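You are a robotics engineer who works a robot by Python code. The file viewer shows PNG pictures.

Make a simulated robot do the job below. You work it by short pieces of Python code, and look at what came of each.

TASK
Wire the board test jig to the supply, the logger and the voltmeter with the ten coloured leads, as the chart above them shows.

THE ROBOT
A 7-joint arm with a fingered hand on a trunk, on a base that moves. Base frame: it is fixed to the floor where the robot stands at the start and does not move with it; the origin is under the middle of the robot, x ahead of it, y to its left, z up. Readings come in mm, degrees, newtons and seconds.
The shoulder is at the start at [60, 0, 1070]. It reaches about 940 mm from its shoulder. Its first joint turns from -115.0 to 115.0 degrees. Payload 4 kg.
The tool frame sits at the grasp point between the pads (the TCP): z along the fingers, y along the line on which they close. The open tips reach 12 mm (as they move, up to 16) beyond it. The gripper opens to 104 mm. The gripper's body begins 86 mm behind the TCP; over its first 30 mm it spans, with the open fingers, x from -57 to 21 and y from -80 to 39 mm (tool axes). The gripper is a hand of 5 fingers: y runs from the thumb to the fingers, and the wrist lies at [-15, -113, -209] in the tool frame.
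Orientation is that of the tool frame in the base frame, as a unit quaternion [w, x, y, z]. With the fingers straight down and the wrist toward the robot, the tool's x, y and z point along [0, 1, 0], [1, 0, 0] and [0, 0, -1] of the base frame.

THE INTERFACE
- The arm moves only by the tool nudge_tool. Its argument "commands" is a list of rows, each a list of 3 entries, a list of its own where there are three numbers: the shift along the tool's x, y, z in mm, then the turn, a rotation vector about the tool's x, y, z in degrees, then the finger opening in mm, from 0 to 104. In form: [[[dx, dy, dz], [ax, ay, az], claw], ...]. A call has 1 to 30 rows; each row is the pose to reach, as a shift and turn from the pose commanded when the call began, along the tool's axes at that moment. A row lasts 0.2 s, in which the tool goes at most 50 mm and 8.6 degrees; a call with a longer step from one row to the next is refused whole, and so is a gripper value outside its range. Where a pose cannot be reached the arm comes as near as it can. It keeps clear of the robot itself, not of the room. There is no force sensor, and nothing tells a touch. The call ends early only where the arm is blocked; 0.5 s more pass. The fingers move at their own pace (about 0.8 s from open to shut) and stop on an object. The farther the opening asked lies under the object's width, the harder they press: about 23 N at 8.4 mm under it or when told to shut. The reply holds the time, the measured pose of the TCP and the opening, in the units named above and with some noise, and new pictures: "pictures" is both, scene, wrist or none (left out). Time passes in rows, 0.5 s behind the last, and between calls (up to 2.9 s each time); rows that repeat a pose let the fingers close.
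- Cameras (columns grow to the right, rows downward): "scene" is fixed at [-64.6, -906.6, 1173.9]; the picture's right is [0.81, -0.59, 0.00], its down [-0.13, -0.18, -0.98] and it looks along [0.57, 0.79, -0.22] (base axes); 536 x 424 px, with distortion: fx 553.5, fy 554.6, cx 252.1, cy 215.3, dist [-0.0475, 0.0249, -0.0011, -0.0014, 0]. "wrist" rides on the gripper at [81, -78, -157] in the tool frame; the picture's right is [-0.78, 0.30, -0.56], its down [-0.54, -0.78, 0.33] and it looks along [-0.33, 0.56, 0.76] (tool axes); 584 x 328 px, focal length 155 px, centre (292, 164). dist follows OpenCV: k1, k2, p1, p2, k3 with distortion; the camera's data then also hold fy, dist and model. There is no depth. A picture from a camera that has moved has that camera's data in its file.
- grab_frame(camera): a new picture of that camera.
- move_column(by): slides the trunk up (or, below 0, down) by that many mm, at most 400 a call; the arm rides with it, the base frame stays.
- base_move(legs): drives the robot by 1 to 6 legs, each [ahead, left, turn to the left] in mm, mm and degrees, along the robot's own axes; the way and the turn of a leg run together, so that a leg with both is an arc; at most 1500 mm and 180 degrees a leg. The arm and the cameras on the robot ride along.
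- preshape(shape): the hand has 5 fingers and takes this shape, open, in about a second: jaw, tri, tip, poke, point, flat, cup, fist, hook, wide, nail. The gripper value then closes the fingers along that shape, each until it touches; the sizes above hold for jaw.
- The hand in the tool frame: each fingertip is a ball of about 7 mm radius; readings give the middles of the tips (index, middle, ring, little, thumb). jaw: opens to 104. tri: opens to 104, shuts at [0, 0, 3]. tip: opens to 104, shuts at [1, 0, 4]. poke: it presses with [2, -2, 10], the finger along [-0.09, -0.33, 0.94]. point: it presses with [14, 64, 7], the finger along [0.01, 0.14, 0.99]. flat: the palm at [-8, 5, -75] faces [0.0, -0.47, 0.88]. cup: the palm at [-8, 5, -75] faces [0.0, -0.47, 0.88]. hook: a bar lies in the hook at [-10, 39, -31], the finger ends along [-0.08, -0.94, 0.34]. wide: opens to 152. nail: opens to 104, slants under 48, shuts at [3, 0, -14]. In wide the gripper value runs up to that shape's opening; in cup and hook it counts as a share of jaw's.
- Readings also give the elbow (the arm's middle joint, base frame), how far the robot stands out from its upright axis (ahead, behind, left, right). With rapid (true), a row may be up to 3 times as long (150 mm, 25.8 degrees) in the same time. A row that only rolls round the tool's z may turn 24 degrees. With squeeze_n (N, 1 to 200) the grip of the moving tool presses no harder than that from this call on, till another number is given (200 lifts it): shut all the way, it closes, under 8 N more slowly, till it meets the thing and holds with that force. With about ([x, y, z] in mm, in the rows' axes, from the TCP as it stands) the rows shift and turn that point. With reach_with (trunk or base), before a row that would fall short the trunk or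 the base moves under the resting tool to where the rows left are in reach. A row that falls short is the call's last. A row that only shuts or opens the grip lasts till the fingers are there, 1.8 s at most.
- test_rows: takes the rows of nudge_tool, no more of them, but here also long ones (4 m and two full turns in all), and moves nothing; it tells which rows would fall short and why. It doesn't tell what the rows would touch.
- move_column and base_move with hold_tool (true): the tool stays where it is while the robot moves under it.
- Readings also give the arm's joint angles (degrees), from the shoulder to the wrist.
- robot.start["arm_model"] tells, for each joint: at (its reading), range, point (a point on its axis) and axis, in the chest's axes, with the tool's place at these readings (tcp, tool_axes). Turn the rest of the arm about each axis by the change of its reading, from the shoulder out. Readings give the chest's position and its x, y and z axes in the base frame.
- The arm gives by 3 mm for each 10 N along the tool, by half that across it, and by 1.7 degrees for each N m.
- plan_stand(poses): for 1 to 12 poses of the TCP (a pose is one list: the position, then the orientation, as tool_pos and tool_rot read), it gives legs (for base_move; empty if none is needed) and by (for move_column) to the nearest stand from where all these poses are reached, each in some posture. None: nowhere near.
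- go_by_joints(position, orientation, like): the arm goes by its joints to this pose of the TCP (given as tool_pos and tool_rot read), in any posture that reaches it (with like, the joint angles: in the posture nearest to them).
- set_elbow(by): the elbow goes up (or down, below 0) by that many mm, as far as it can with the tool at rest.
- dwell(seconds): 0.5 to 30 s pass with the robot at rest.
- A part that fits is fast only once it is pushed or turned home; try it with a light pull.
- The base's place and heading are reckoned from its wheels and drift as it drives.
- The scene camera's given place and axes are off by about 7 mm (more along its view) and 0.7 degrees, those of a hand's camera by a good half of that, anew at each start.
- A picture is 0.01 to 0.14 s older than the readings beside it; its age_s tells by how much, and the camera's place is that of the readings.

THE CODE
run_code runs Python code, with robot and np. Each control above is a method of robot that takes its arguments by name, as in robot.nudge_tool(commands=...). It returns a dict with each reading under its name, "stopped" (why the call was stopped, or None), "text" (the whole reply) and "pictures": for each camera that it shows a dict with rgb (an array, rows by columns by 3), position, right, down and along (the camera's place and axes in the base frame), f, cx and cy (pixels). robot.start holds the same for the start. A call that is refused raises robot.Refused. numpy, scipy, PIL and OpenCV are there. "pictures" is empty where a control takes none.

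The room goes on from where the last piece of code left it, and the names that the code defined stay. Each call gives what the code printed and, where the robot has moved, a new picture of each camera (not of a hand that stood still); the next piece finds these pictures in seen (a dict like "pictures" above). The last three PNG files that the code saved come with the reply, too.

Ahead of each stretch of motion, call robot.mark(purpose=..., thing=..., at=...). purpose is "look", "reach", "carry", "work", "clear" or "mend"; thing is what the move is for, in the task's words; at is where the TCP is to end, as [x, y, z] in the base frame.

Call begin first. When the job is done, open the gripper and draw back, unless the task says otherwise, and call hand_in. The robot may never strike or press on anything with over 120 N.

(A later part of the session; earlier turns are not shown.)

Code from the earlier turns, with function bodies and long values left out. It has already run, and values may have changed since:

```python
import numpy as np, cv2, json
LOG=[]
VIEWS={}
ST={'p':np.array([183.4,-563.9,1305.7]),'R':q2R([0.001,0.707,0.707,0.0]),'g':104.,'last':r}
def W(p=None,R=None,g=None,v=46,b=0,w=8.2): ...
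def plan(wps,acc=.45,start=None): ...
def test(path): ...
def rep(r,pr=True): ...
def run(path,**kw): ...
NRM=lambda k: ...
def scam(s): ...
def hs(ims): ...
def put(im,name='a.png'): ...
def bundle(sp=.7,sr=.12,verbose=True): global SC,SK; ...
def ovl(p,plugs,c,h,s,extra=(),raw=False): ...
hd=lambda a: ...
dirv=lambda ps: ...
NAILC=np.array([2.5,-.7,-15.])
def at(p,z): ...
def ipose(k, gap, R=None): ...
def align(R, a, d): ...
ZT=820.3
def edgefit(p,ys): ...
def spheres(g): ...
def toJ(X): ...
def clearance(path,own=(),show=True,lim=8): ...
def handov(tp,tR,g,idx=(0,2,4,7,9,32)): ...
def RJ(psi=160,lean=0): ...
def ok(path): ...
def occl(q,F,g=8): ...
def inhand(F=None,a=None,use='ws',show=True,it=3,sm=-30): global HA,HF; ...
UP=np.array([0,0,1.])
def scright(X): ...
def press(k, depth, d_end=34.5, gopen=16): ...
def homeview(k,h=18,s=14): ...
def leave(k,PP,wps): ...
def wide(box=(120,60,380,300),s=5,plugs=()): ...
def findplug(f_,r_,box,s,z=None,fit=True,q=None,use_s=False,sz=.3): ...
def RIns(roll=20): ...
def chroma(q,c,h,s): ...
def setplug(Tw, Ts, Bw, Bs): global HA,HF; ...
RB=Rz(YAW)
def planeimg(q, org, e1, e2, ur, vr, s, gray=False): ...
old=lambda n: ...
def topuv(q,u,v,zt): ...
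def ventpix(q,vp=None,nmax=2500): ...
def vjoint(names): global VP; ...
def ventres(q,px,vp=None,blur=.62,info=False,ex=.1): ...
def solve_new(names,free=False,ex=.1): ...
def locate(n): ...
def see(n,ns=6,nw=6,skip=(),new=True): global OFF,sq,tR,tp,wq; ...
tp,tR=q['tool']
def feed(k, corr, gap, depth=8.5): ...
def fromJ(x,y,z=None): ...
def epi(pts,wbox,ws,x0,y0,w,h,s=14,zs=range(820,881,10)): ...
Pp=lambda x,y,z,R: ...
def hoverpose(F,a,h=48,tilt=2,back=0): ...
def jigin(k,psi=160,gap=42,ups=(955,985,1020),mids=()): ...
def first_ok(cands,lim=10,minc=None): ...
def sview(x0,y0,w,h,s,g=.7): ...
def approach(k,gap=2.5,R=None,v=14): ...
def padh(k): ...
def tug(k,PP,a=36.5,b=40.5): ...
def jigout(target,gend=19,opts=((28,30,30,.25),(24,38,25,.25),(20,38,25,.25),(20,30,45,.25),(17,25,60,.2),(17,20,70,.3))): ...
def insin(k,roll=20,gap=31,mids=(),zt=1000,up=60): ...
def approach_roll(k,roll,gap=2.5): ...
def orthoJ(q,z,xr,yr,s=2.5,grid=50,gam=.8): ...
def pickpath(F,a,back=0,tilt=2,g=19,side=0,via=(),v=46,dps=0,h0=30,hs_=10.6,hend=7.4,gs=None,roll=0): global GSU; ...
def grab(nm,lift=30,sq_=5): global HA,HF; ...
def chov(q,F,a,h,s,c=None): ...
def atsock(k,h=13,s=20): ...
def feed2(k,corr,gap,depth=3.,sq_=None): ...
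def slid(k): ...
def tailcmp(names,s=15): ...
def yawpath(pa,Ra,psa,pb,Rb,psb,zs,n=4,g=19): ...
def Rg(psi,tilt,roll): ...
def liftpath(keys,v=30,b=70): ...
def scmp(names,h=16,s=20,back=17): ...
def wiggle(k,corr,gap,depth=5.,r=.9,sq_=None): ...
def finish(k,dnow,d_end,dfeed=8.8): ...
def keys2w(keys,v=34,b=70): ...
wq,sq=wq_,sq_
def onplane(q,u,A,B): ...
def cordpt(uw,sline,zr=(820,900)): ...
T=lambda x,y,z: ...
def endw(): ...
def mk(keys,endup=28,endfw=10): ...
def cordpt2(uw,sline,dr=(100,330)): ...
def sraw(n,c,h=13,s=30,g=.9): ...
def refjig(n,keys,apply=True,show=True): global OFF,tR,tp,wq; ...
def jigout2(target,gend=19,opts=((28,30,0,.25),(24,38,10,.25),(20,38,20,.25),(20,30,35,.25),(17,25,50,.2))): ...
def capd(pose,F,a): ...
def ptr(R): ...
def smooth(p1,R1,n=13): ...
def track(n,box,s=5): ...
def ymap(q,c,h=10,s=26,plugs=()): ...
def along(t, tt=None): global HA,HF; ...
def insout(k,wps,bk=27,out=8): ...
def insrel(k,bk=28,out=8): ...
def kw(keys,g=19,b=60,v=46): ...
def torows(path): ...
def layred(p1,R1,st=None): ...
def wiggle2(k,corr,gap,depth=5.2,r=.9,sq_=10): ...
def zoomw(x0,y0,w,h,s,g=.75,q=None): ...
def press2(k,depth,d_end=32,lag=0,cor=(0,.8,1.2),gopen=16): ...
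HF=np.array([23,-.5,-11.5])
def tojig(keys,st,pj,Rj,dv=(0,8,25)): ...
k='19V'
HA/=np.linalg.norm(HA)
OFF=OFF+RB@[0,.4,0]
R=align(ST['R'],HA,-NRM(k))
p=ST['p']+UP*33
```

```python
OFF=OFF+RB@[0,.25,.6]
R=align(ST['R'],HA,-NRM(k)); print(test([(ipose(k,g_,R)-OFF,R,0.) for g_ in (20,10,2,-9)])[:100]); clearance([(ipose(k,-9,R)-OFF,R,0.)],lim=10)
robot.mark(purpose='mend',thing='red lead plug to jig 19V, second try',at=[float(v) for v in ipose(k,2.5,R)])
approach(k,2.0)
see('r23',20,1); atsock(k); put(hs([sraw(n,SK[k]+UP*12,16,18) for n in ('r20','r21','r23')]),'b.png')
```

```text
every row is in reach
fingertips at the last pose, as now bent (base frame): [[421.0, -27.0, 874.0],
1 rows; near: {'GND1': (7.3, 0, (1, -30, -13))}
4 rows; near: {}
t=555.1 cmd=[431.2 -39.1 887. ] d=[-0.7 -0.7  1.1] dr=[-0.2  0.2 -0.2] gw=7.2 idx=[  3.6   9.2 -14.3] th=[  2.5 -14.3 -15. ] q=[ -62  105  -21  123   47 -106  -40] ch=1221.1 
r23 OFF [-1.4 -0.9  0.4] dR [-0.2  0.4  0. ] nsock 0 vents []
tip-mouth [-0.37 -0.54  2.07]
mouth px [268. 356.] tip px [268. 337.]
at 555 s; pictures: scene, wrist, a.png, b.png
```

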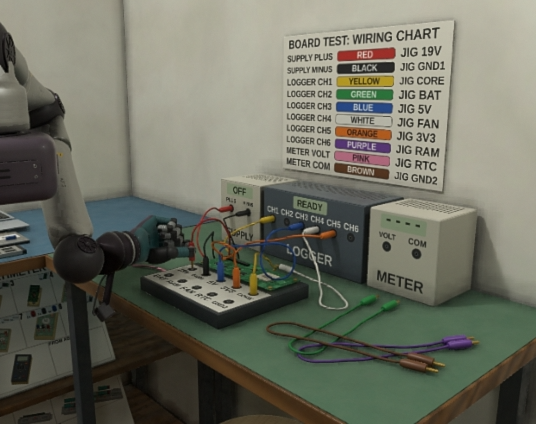

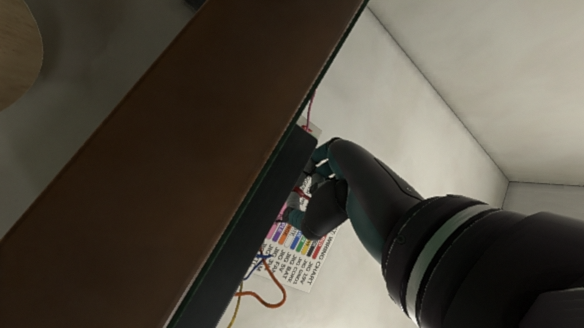

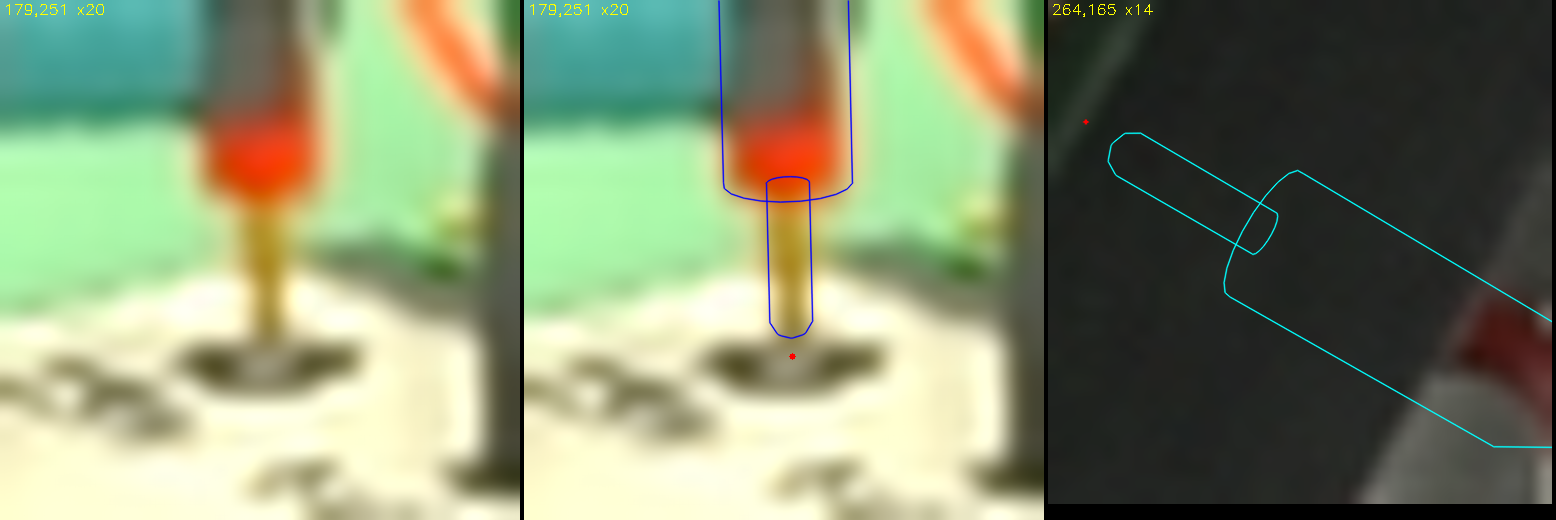

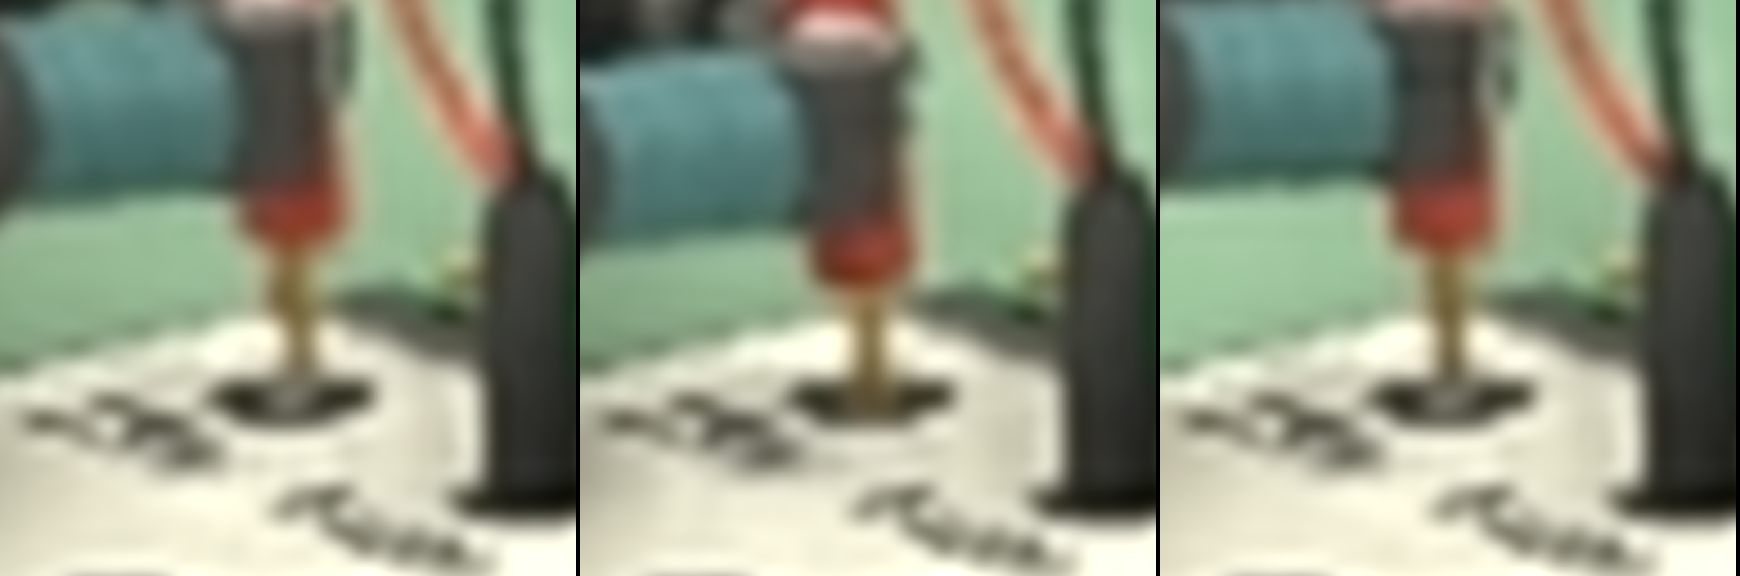

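```python
def straight(k,corr,gap,depth=3.2,sq_=11):
    n=NRM(k); R=ST['R']; p0=ST['p']+RB@np.array(corr,float); L=gap+depth
    robot.mark(purpose='work',thing='plug into %s'%k,at=[float(v) for v in p0-n*(gap+15)])
    rows=([(p0-n*max(0,gap-2),R,0.)] if np.linalg.norm(corr)>.25 else [])+[(p0-n*d,R,0.) for d in np.linspace(max(0,gap-2),L,4)[1:]]
    run(rows,squeeze_n=sq_)
straight(k,(.15,.2,0),1.8,3.6)
see('r24',16,1); put(hs([sraw(n,SK[k]+UP*6.7,10,28) for n in ('r21','r23','r24')]),'a.png')
```

```text
t=556.1 cmd=[431.3 -38.9 881.6] d=[ 1.4 -1.1  2.7] dr=[-0.2  0.2 -0.2] gw=7.3 idx=[  3.6   9.2 -14.3] th=[  3.8 -11.8 -14.6] q=[ -58  104  -20  122   44 -108  -42] ch=1220.3 
r24 OFF [ 0.  -0.8  1.5] dR [-0.2  0.3  0.1] nsock 0 vents []
at 556 s; pictures: scene, wrist, a.png
```

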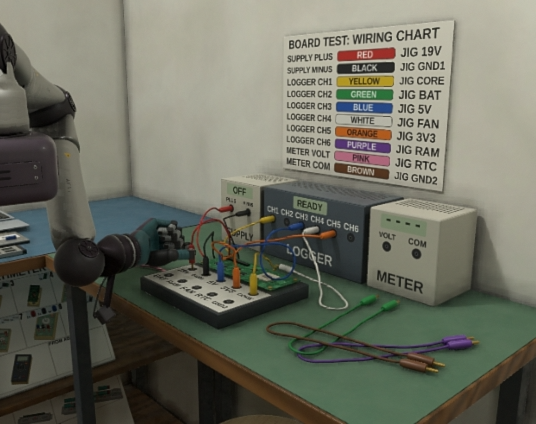

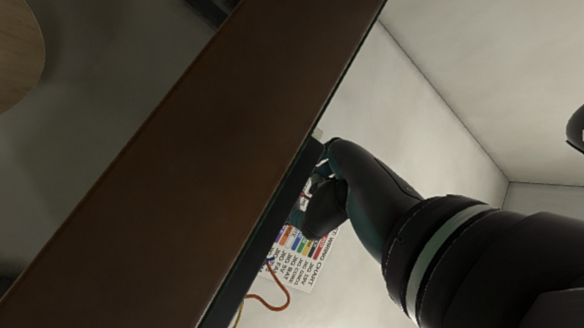

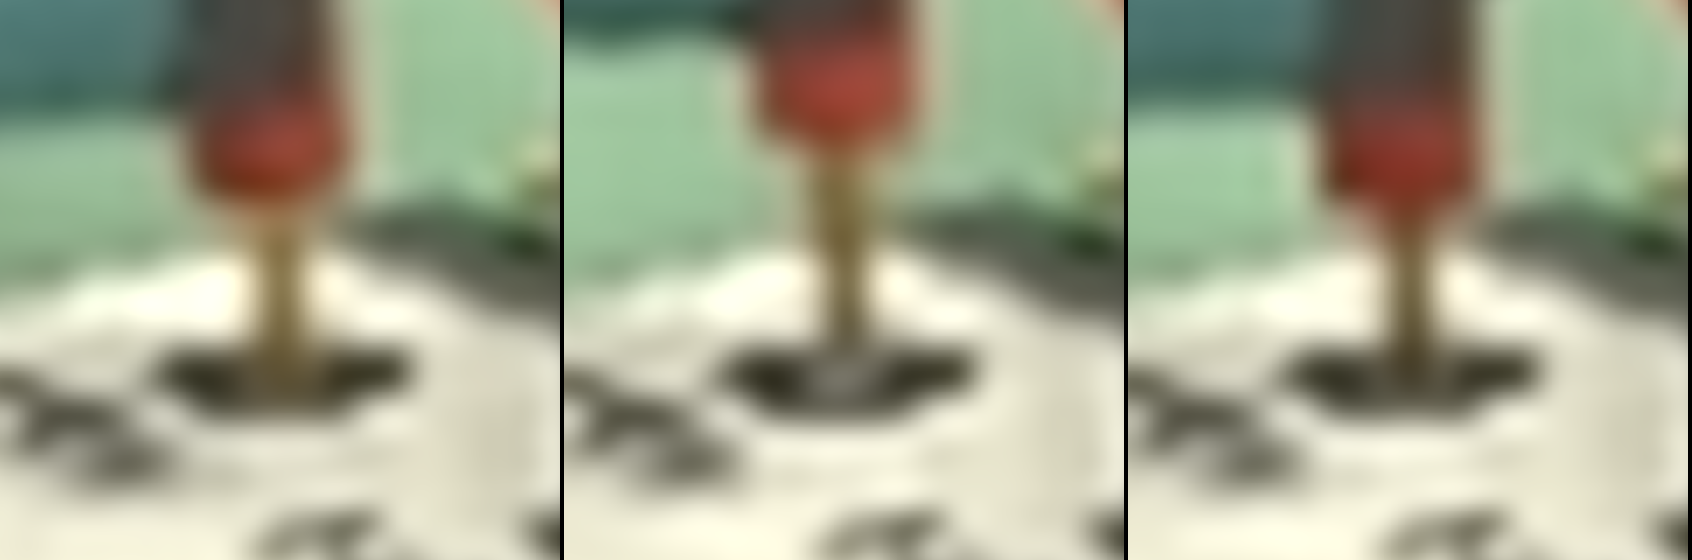

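```python
R=ST['R']; p=ST['p']-UP*5.6
run([((ST['p']+p)/2,R,0.),(p,R,0.)])
see('r25',12,1); put(hs([sraw(n,SK[k]+UP*6.7,10,28) for n in ('r23','r24','r25')]),'a.png')
```

```text
t=557.0 cmd=[431.3 -38.9 876. ] d=[-1.3  0.1  1.6] dr=[-0.2  0.2 -0.2] gw=7.3 idx=[  3.6   9.2 -14.3] th=[  3.8 -11.8 -14.6] q=[ -57  104  -19  122   43 -109  -44] ch=1218.2 
r25 OFF [-1.7  0.7  1.1] dR [-0.3  0.3  0.1] nsock 0 vents []
at 557 s; pictures: scene, wrist, a.png
```

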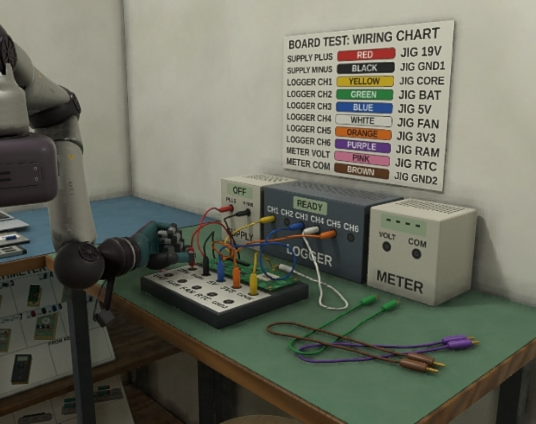

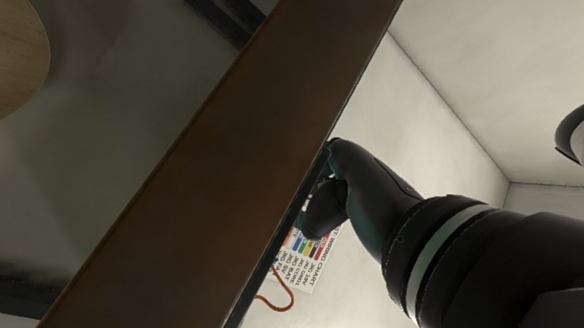

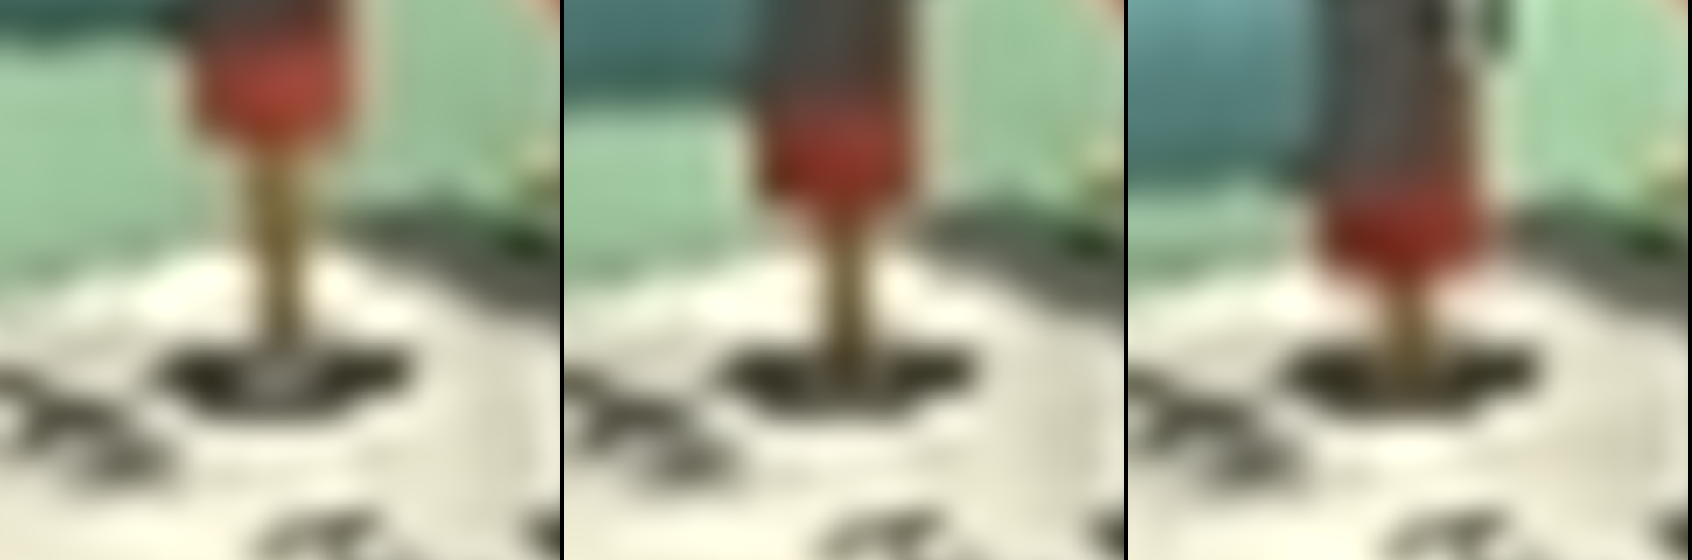

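```python
PP=press2(k,8.0,30.5,lag=.8,cor=(0,0,0))
see('r26',12,1); put(hs([homeview(k),sraw('r26',SK[k]+UP*6.7,10,25),sview(165,220,60,60,8)]),'a.png')
```

```text
t=561.2 cmd=[435.7 -39.9 878.9] d=[0.3 0.  6.9] dr=[-0.2  0.1 -0.2] gw=0.0 idx=[  5.6   1.4 -15.2] th=[  2.8  -7.  -16.2] q=[ -58  103  -21  122   44 -107  -42] ch=1217.3 
padh 36.8 [ 1.9  0.5 37.5]
r26 OFF [-0.4  0.   5.7] dR [-0.2  0.2 -0. ] nsock 0 vents []
at 561 s; pictures: scene, wrist, a.png
```

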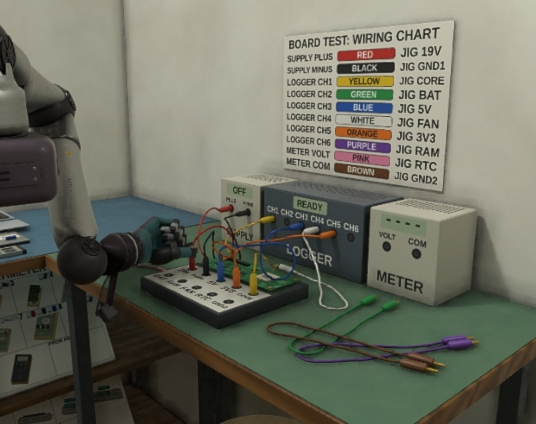

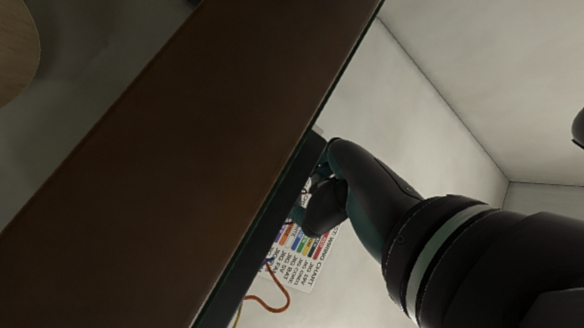

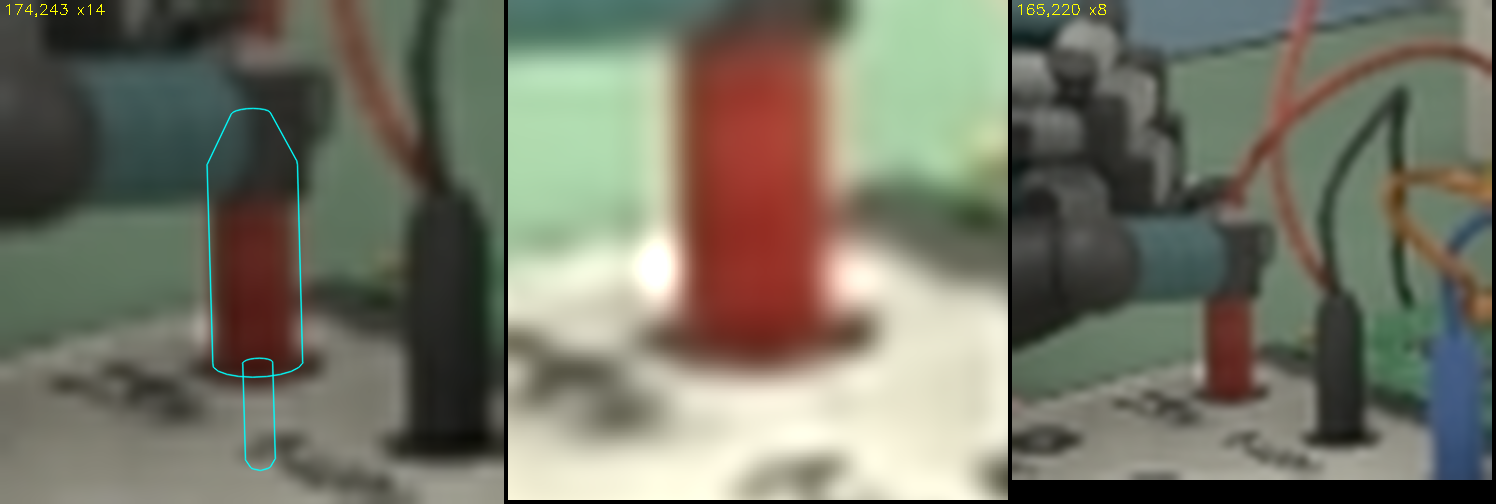

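```python
tug(k,PP,36.5,40.5)
see('r27',10,1); put(hs([homeview(k),sraw('r27',SK[k]+UP*6.7,10,25)]),'a.png'); put(sview(250,250,240,140,6),'b.png')
FG1,aG1=findplug(((372.5-250)*6,(298.5-250)*6),((360.5-250)*6,(303.5-250)*6),(250,250),6,q=sq); FG2,aG2=findplug(((396.5-250)*6,(303-250)*6),((384.5-250)*6,(308.5-250)*6),(250,250),6,q=sq); print(toJ(FG1),toJ(FG2))
def hoverpose2(F,a,h=48,tilt=2,roll=0,gs=20,dps=0):
    R=Rg(hd(a)+dps,tilt,roll); return at(F-gs*dirv(hd(a)),ZT+h)-R@NAILC-np.array([1.,-1.,1.6]),R
ph,Rh=hoverpose2(FG1,aG1,h=48,tilt=8,roll=-3,gs=24,dps=4)
p0=ST['p']; R=ST['R']; p1=p0-R[:,2]*26+UP*4; p2=p1+UP*30
pa=[(p0,R,22.)]+plan([W(p1,R,22,v=25,b=10),W(p2,R,22)],start=dict(p=p0,R=R,g=22.)); st=dict(p=p2,R=R,g=22.)
V={'a':[((-10,80,1000),(145,-60,0)),((50,-20,1030),(90,-15,0)),((130,-180,990),(30,5,0))],
   'b':[((0,90,1000),(150,-50,0)),((60,0,1030),(105,-5,0)),((130,-180,990),(35,5,0))],
   'c':[((20,90,1010),(140,-60,0)),((90,0,1040),(80,-20,0)),((140,-180,990),(25,5,0))]}
res={}
for k_,keys in V.items():
    c=plan(kw(keys)+[W(ph,Rh,19)],start=st,acc=.6); res[k_]=c; print(k_,len(c),test(pa+c)[:250].replace('\n',' ')); clearance(c,lim=15)
```

```text
t=562.3 cmd=[435.7 -39.9 888.9] d=[ 0.3 -0.5  1.2] dr=[-0.2  0.3 -0.2] gw=0.0 idx=[  4.2   2.  -14.1] th=[  1.9  -8.7 -14.4] q=[ -62  104  -22  124   46 -105  -39] ch=1217.2 
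pads after pull 41.2
r27 OFF [-0.3  0.4  0.4] dR [-0.2  0.4  0.1] nsock 0 vents []
F [ 619.7 -303.2  826.3] hd 6.4 az 0.001 [4.4]
F [ 630.02 -340.13  826.29] hd 7.7 az 0.0 [5.5]
[ 171.95 -199.98  -19.75] [ 178.49 -237.76  -19.76]
a 24 would fall short: row 6, 7, 8, 9, 10, 11, 12, 13, 14, 15, 16, 17, 18 (row 6: the arm would meet the robot's body; short by 5.0 mm and 2.0 degrees; another posture of the arm reaches the last pose; with reach_with the robot looks for a place from whic
24 rows; near: {}
b 26 would fall short: row 6, 7, 8, 9, 10, 11, 12, 13, 14, 15, 16, 17, 18 (row 6: the arm would meet the robot's body; short by 4.0 mm and 2.0 degrees; another posture of the arm reaches the last pose; with reach_with the robot looks for a place from whic
26 rows; near: {}
c 24 would fall short: row 6, 7, 8, 9, 10, 11, 12, 13, 14 (row 6: the arm would meet the robot's body; short by 6.0 mm and 2.0 degrees; another posture of the arm reaches the last pose; with reach_with the robot looks for a place from which the rows are i
24 rows; near: {}
at 562 s; pictures: scene, wrist, a.png, b.png
```

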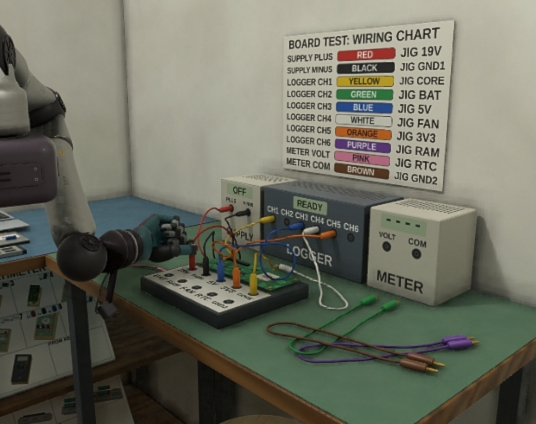

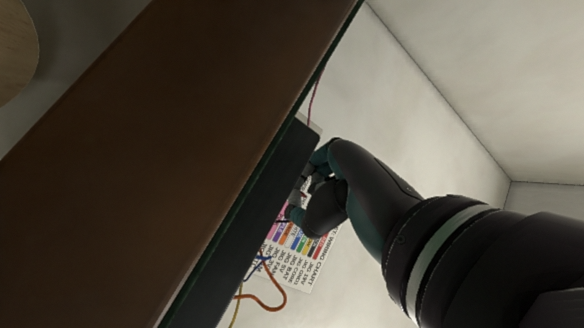

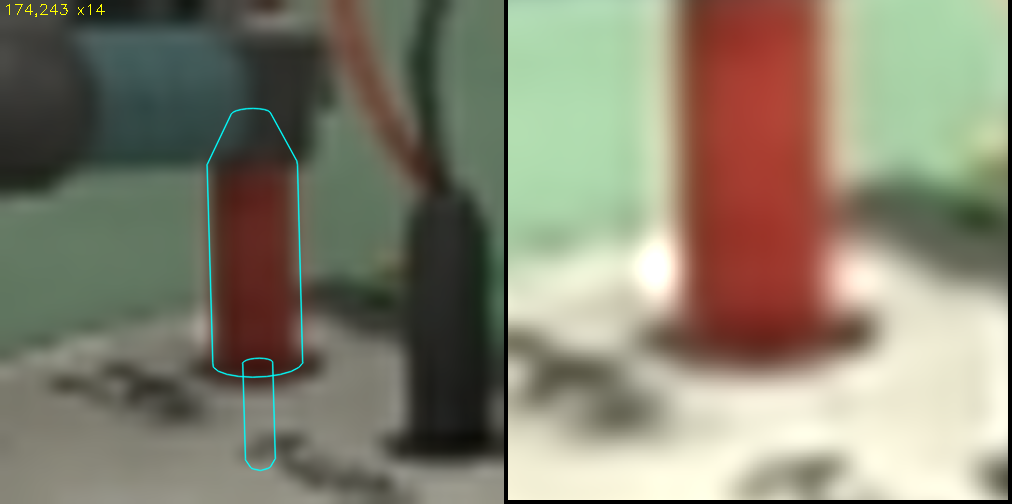

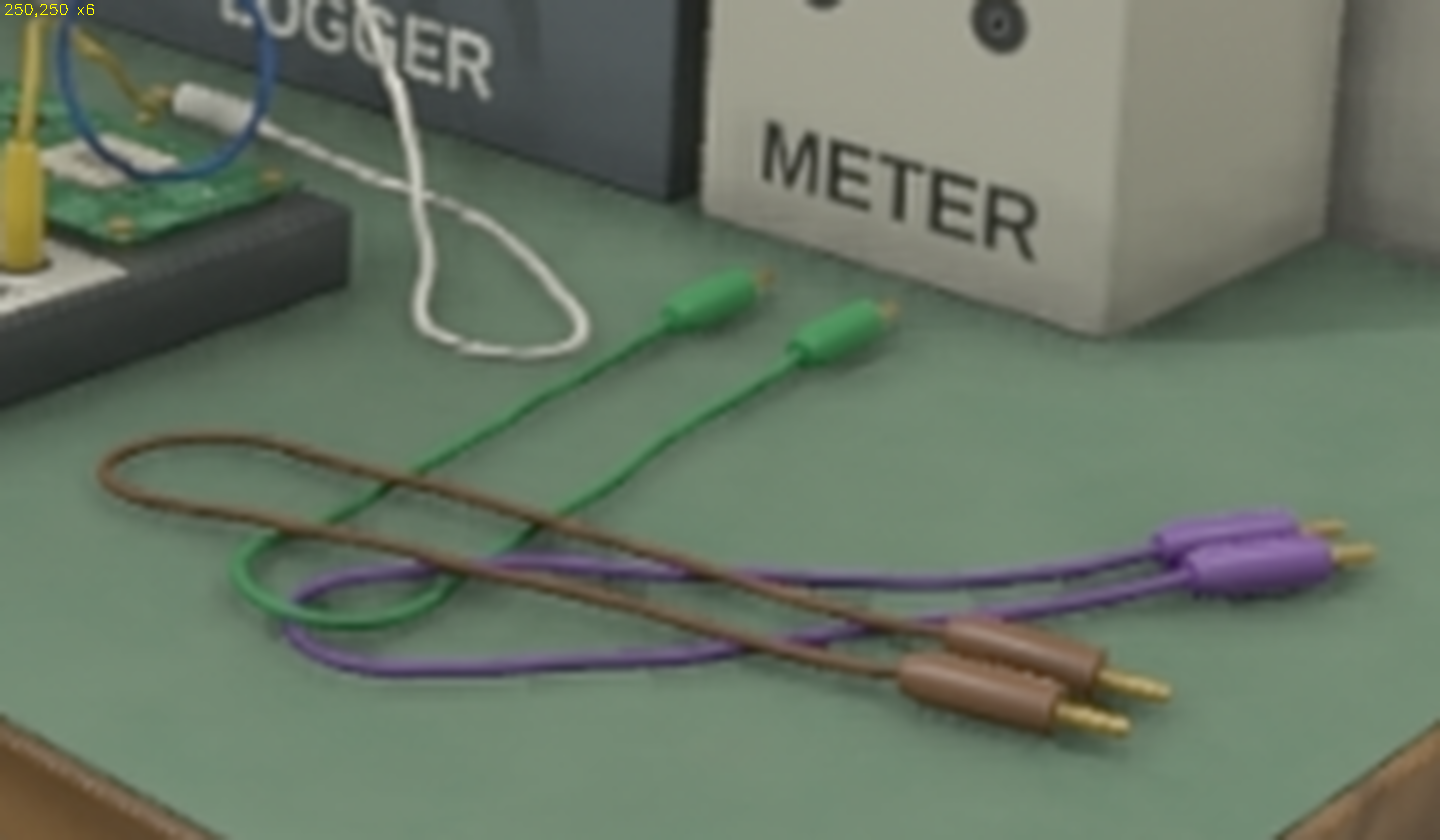

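```python
ok(pa); clearance(pa[1:],lim=10)
robot.mark(purpose='clear',thing='red plug in 19V',at=[float(v) for v in p2+UP*60])
run(pa,squeeze_n=200)
see('r28',4,3); put(hs([sview(145,200,110,100,9),wide((200,100,330,240),6)]),'a.png')
```

```text
4 rows; near: {'19V': (8.8, 0, (3, -20, -15))}
t=564.9 cmd=[411.3 -31.  924.2] d=[-0.2  0.6 -0.6] dr=[-0.3  0.3 -0.1] gw=22.3 idx=[  1.1  18.2 -12.8] th=[  1.9 -18.6 -15.4] q=[ -55   97  -16  130   41 -115  -46] ch=1219.2 
r28 OFF [-2.2  0.6 -2.1] dR [-0.2  0.4  0. ] nsock 1 vents []
at 565 s; pictures: scene, wrist, a.png
```

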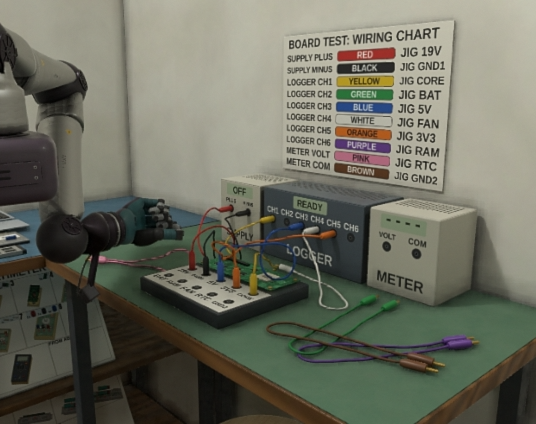

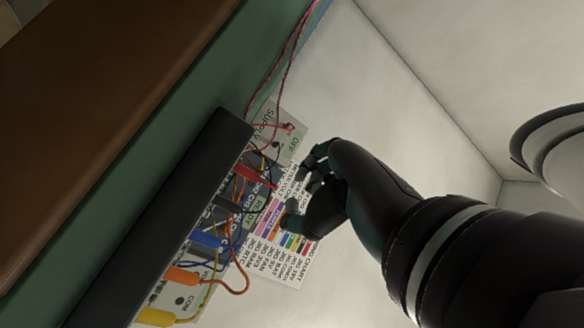

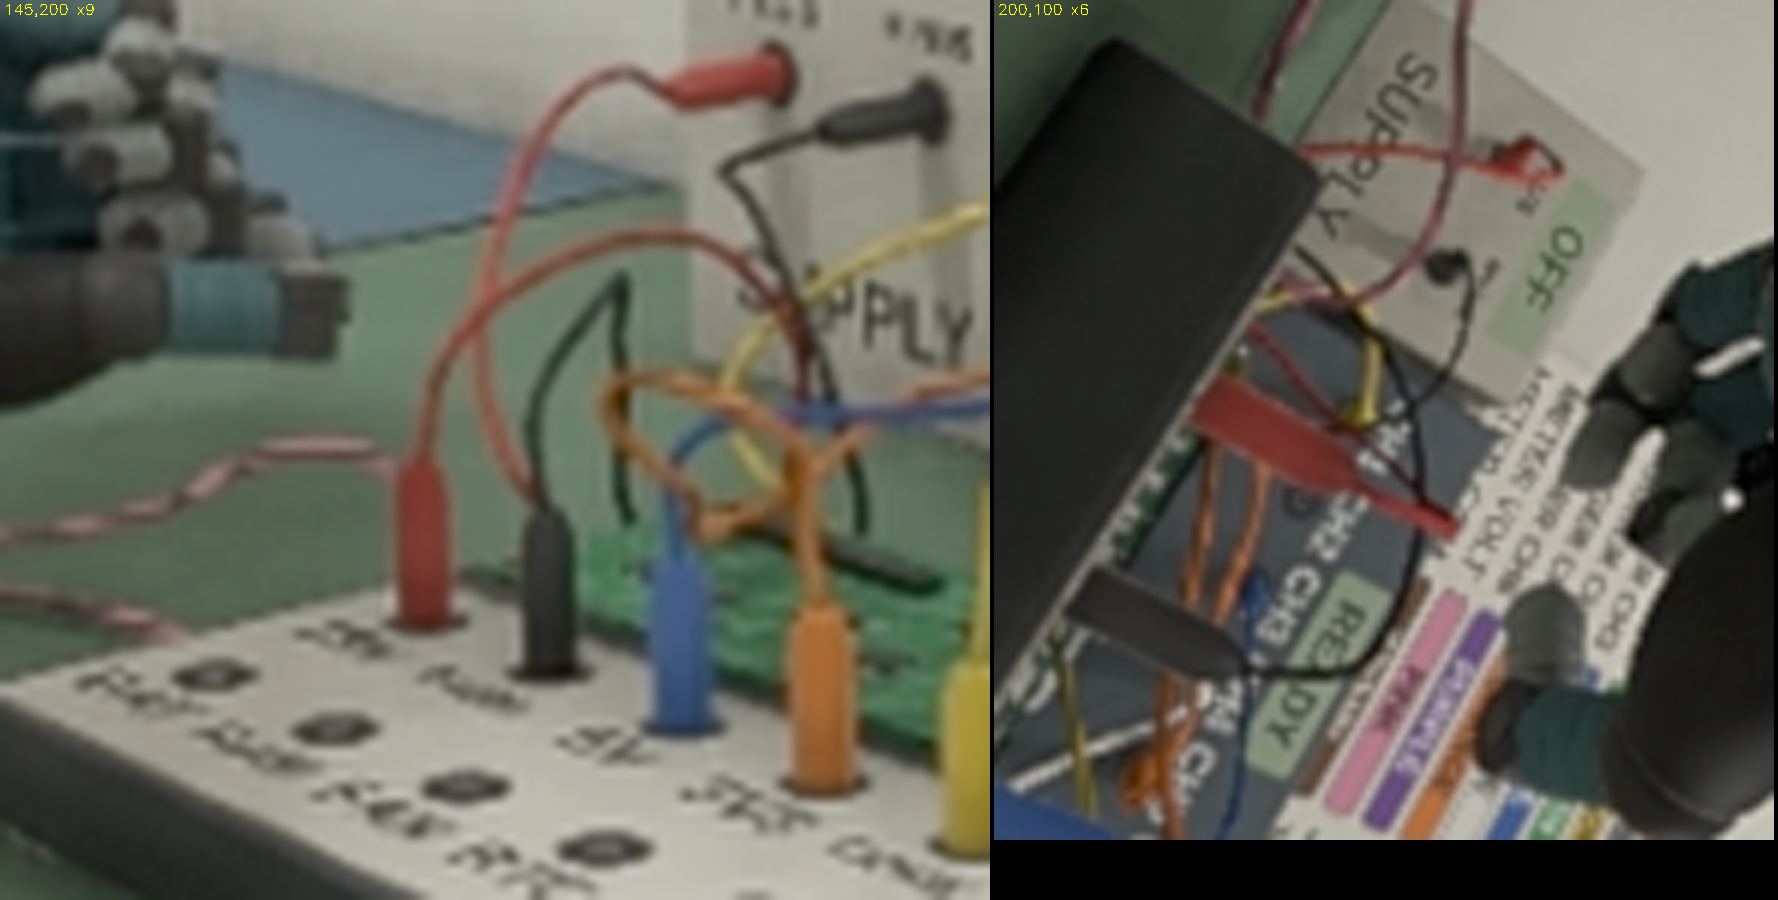

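```python
r=robot.move_column(by=65); ST['p']=ST['p']+UP*65; rep(r)
V={'a':[((20,70,1000),(145,-60,0)),((70,-30,1010),(90,-15,0)),((130,-180,980),(30,5,0))],
   'b':[((30,90,1000),(150,-50,0)),((80,0,1010),(105,-5,0)),((130,-180,980),(35,5,0))],
   'c':[((50,90,1000),(140,-60,0)),((100,0,1020),(80,-20,0)),((140,-180,980),(25,5,0))]}
path=first_ok([plan(kw(keys)+[W(ph,Rh,19)],acc=.6) for keys in V.values()],lim=15)
robot.mark(purpose='reach',thing='green lead plug',at=[float(v) for v in ph-UP*40])
run(path)
see('g0',6,8); put(wide((150,40,450,328),4),'a.png'); put(sview(250,220,240,160,6),'b.png')
```

```text
t=566.2 cmd=[411.3 -31.  989.2] d=[-0.2 -0.4 -1.7] dr=[-0.3  0.3 -0.1] gw=22.3 idx=[  1.1  18.2 -12.8] th=[  1.9 -18.6 -15.4] q=[ -54   96  -16  131   41 -115  -46] ch=1281.4 
variant 0 24 rows; near: {}
t=571.4 cmd=[ 594.5 -304.9  851.5] d=[-2.  -1.1 -3.5] dr=[ 0.2  0.3 -0.1] gw=18.7 idx=[  2.3  16.9 -13.1] th=[  2.3 -18.1 -15.1] q=[-18  88 -47  82  59  15  42] ch=1283.9 
g0 OFF [-1.2 -0.6 -2.7] dR [0.  0.2 0.1] nsock 0 vents [(2, 800, -108, 3.1)]
at 571 s; pictures: scene, wrist, a.png, b.png
```

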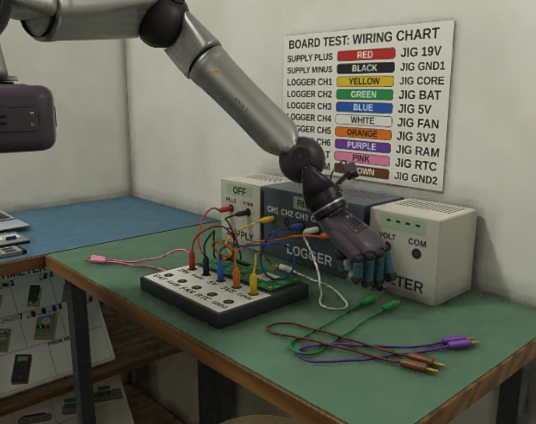

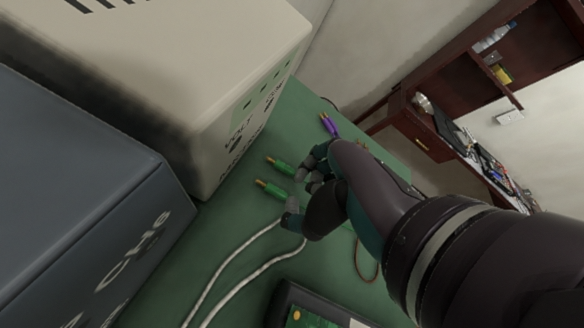

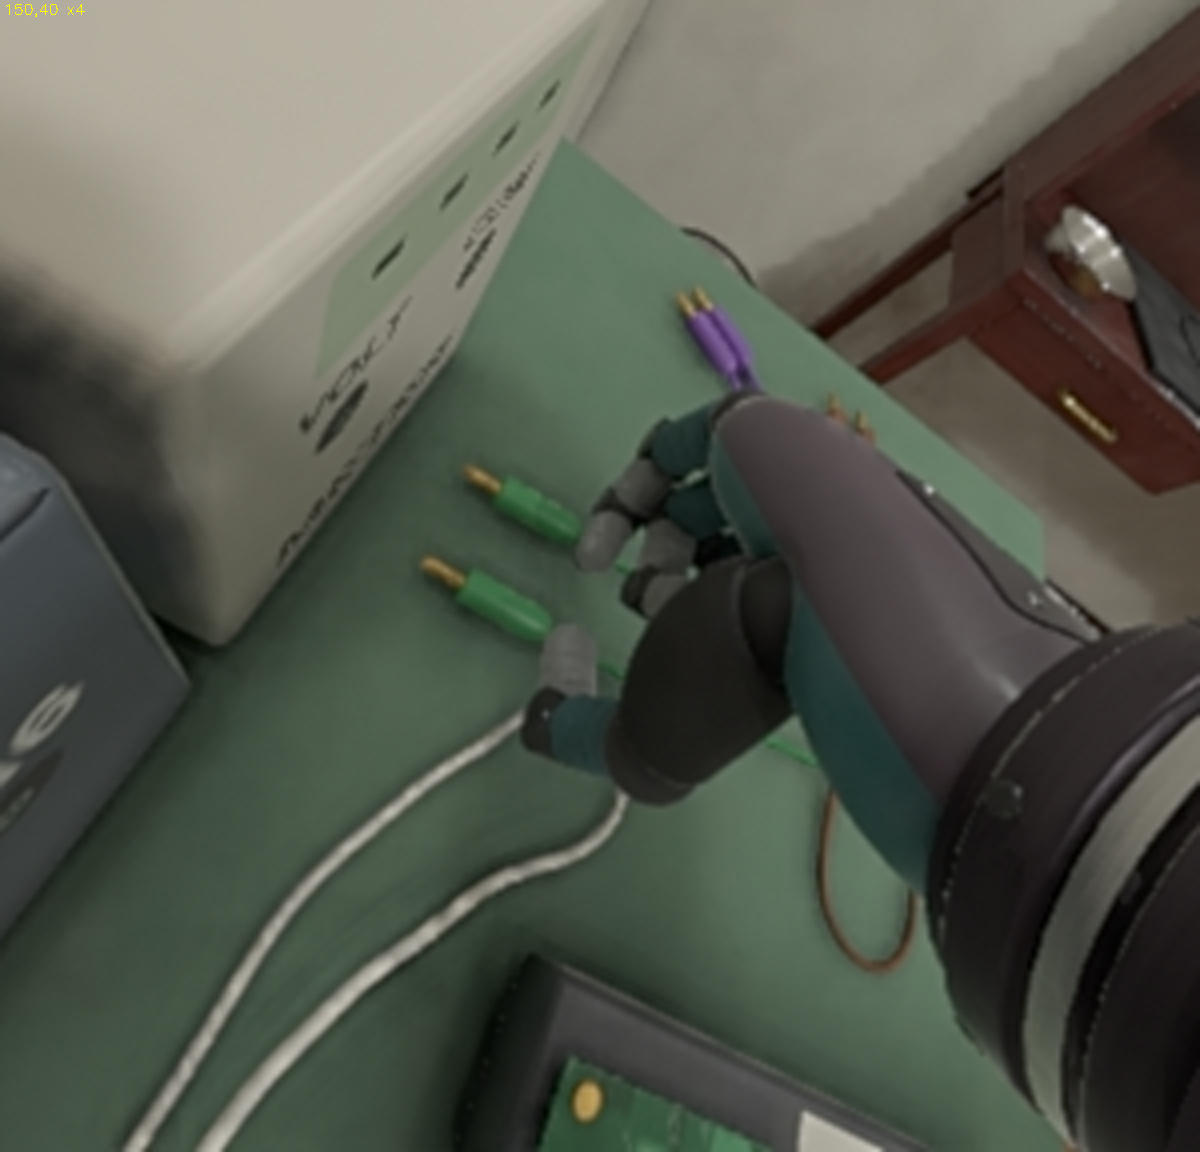

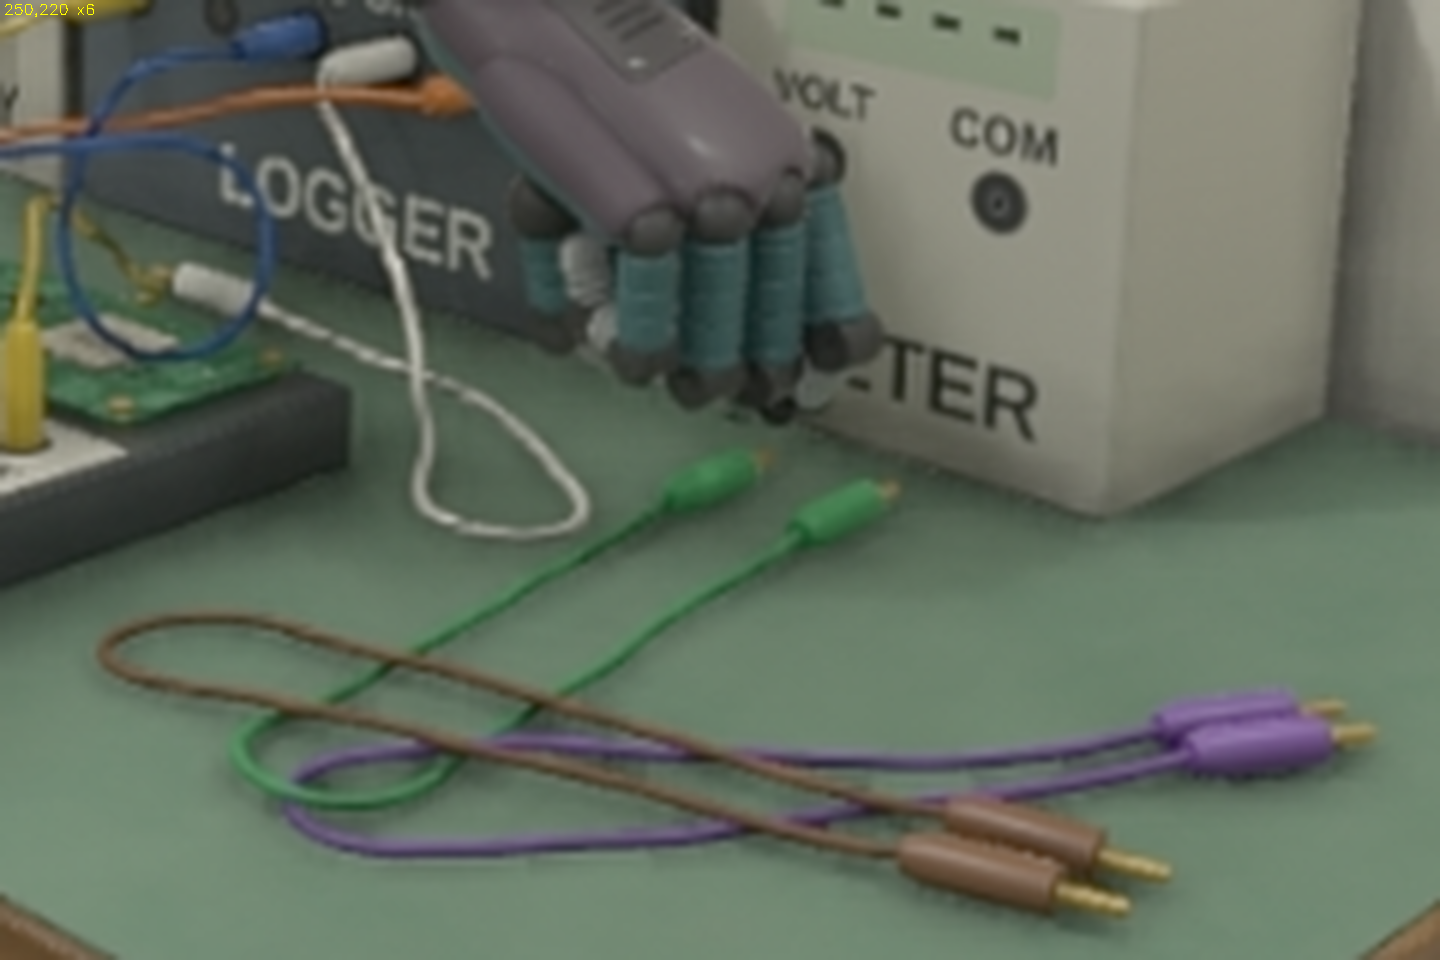

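```python
dd=np.array([-2.,0,-3.8]); ST['p']=ST['p']+dd; OFF=OFF-dd; OFF0=np.array([.8,-.8,1.2]); LOG[-1]['cp']=ST['p'].copy()
F,a=findplug((465,585),(555,630),(150,40),4); F2,a2=findplug((500,492),(585,532),(150,40),4); print(toJ(F),toJ(F2),OFF)
put(hs([ovl(wq,[(F,a),(F2,a2)],F-10*a,34,10),ovl(sq,[(F,a),(F2,a2)],F-10*a,34,10)]),'a.png')
put(hs([orthoJ(wq,ZT+2,(60,220),(-270,-110),s=5,grid=20),orthoJ(scam(VIEWS['r27'][0]),ZT+2,(60,220),(-270,-110),s=5,grid=20)]),'b.png')
```

```text
F [ 622.66 -301.31  826.32] hd 7.8 az -0.001 [5.5]
F [ 631.91 -338.96  826.31] hd 9.5 az -0.0 [5.0]
[ 175.09 -198.39  -19.73] [ 180.49 -236.78  -19.74] [ 0.83 -0.56  1.08]
at 571 s; pictures: a.png, b.png
```

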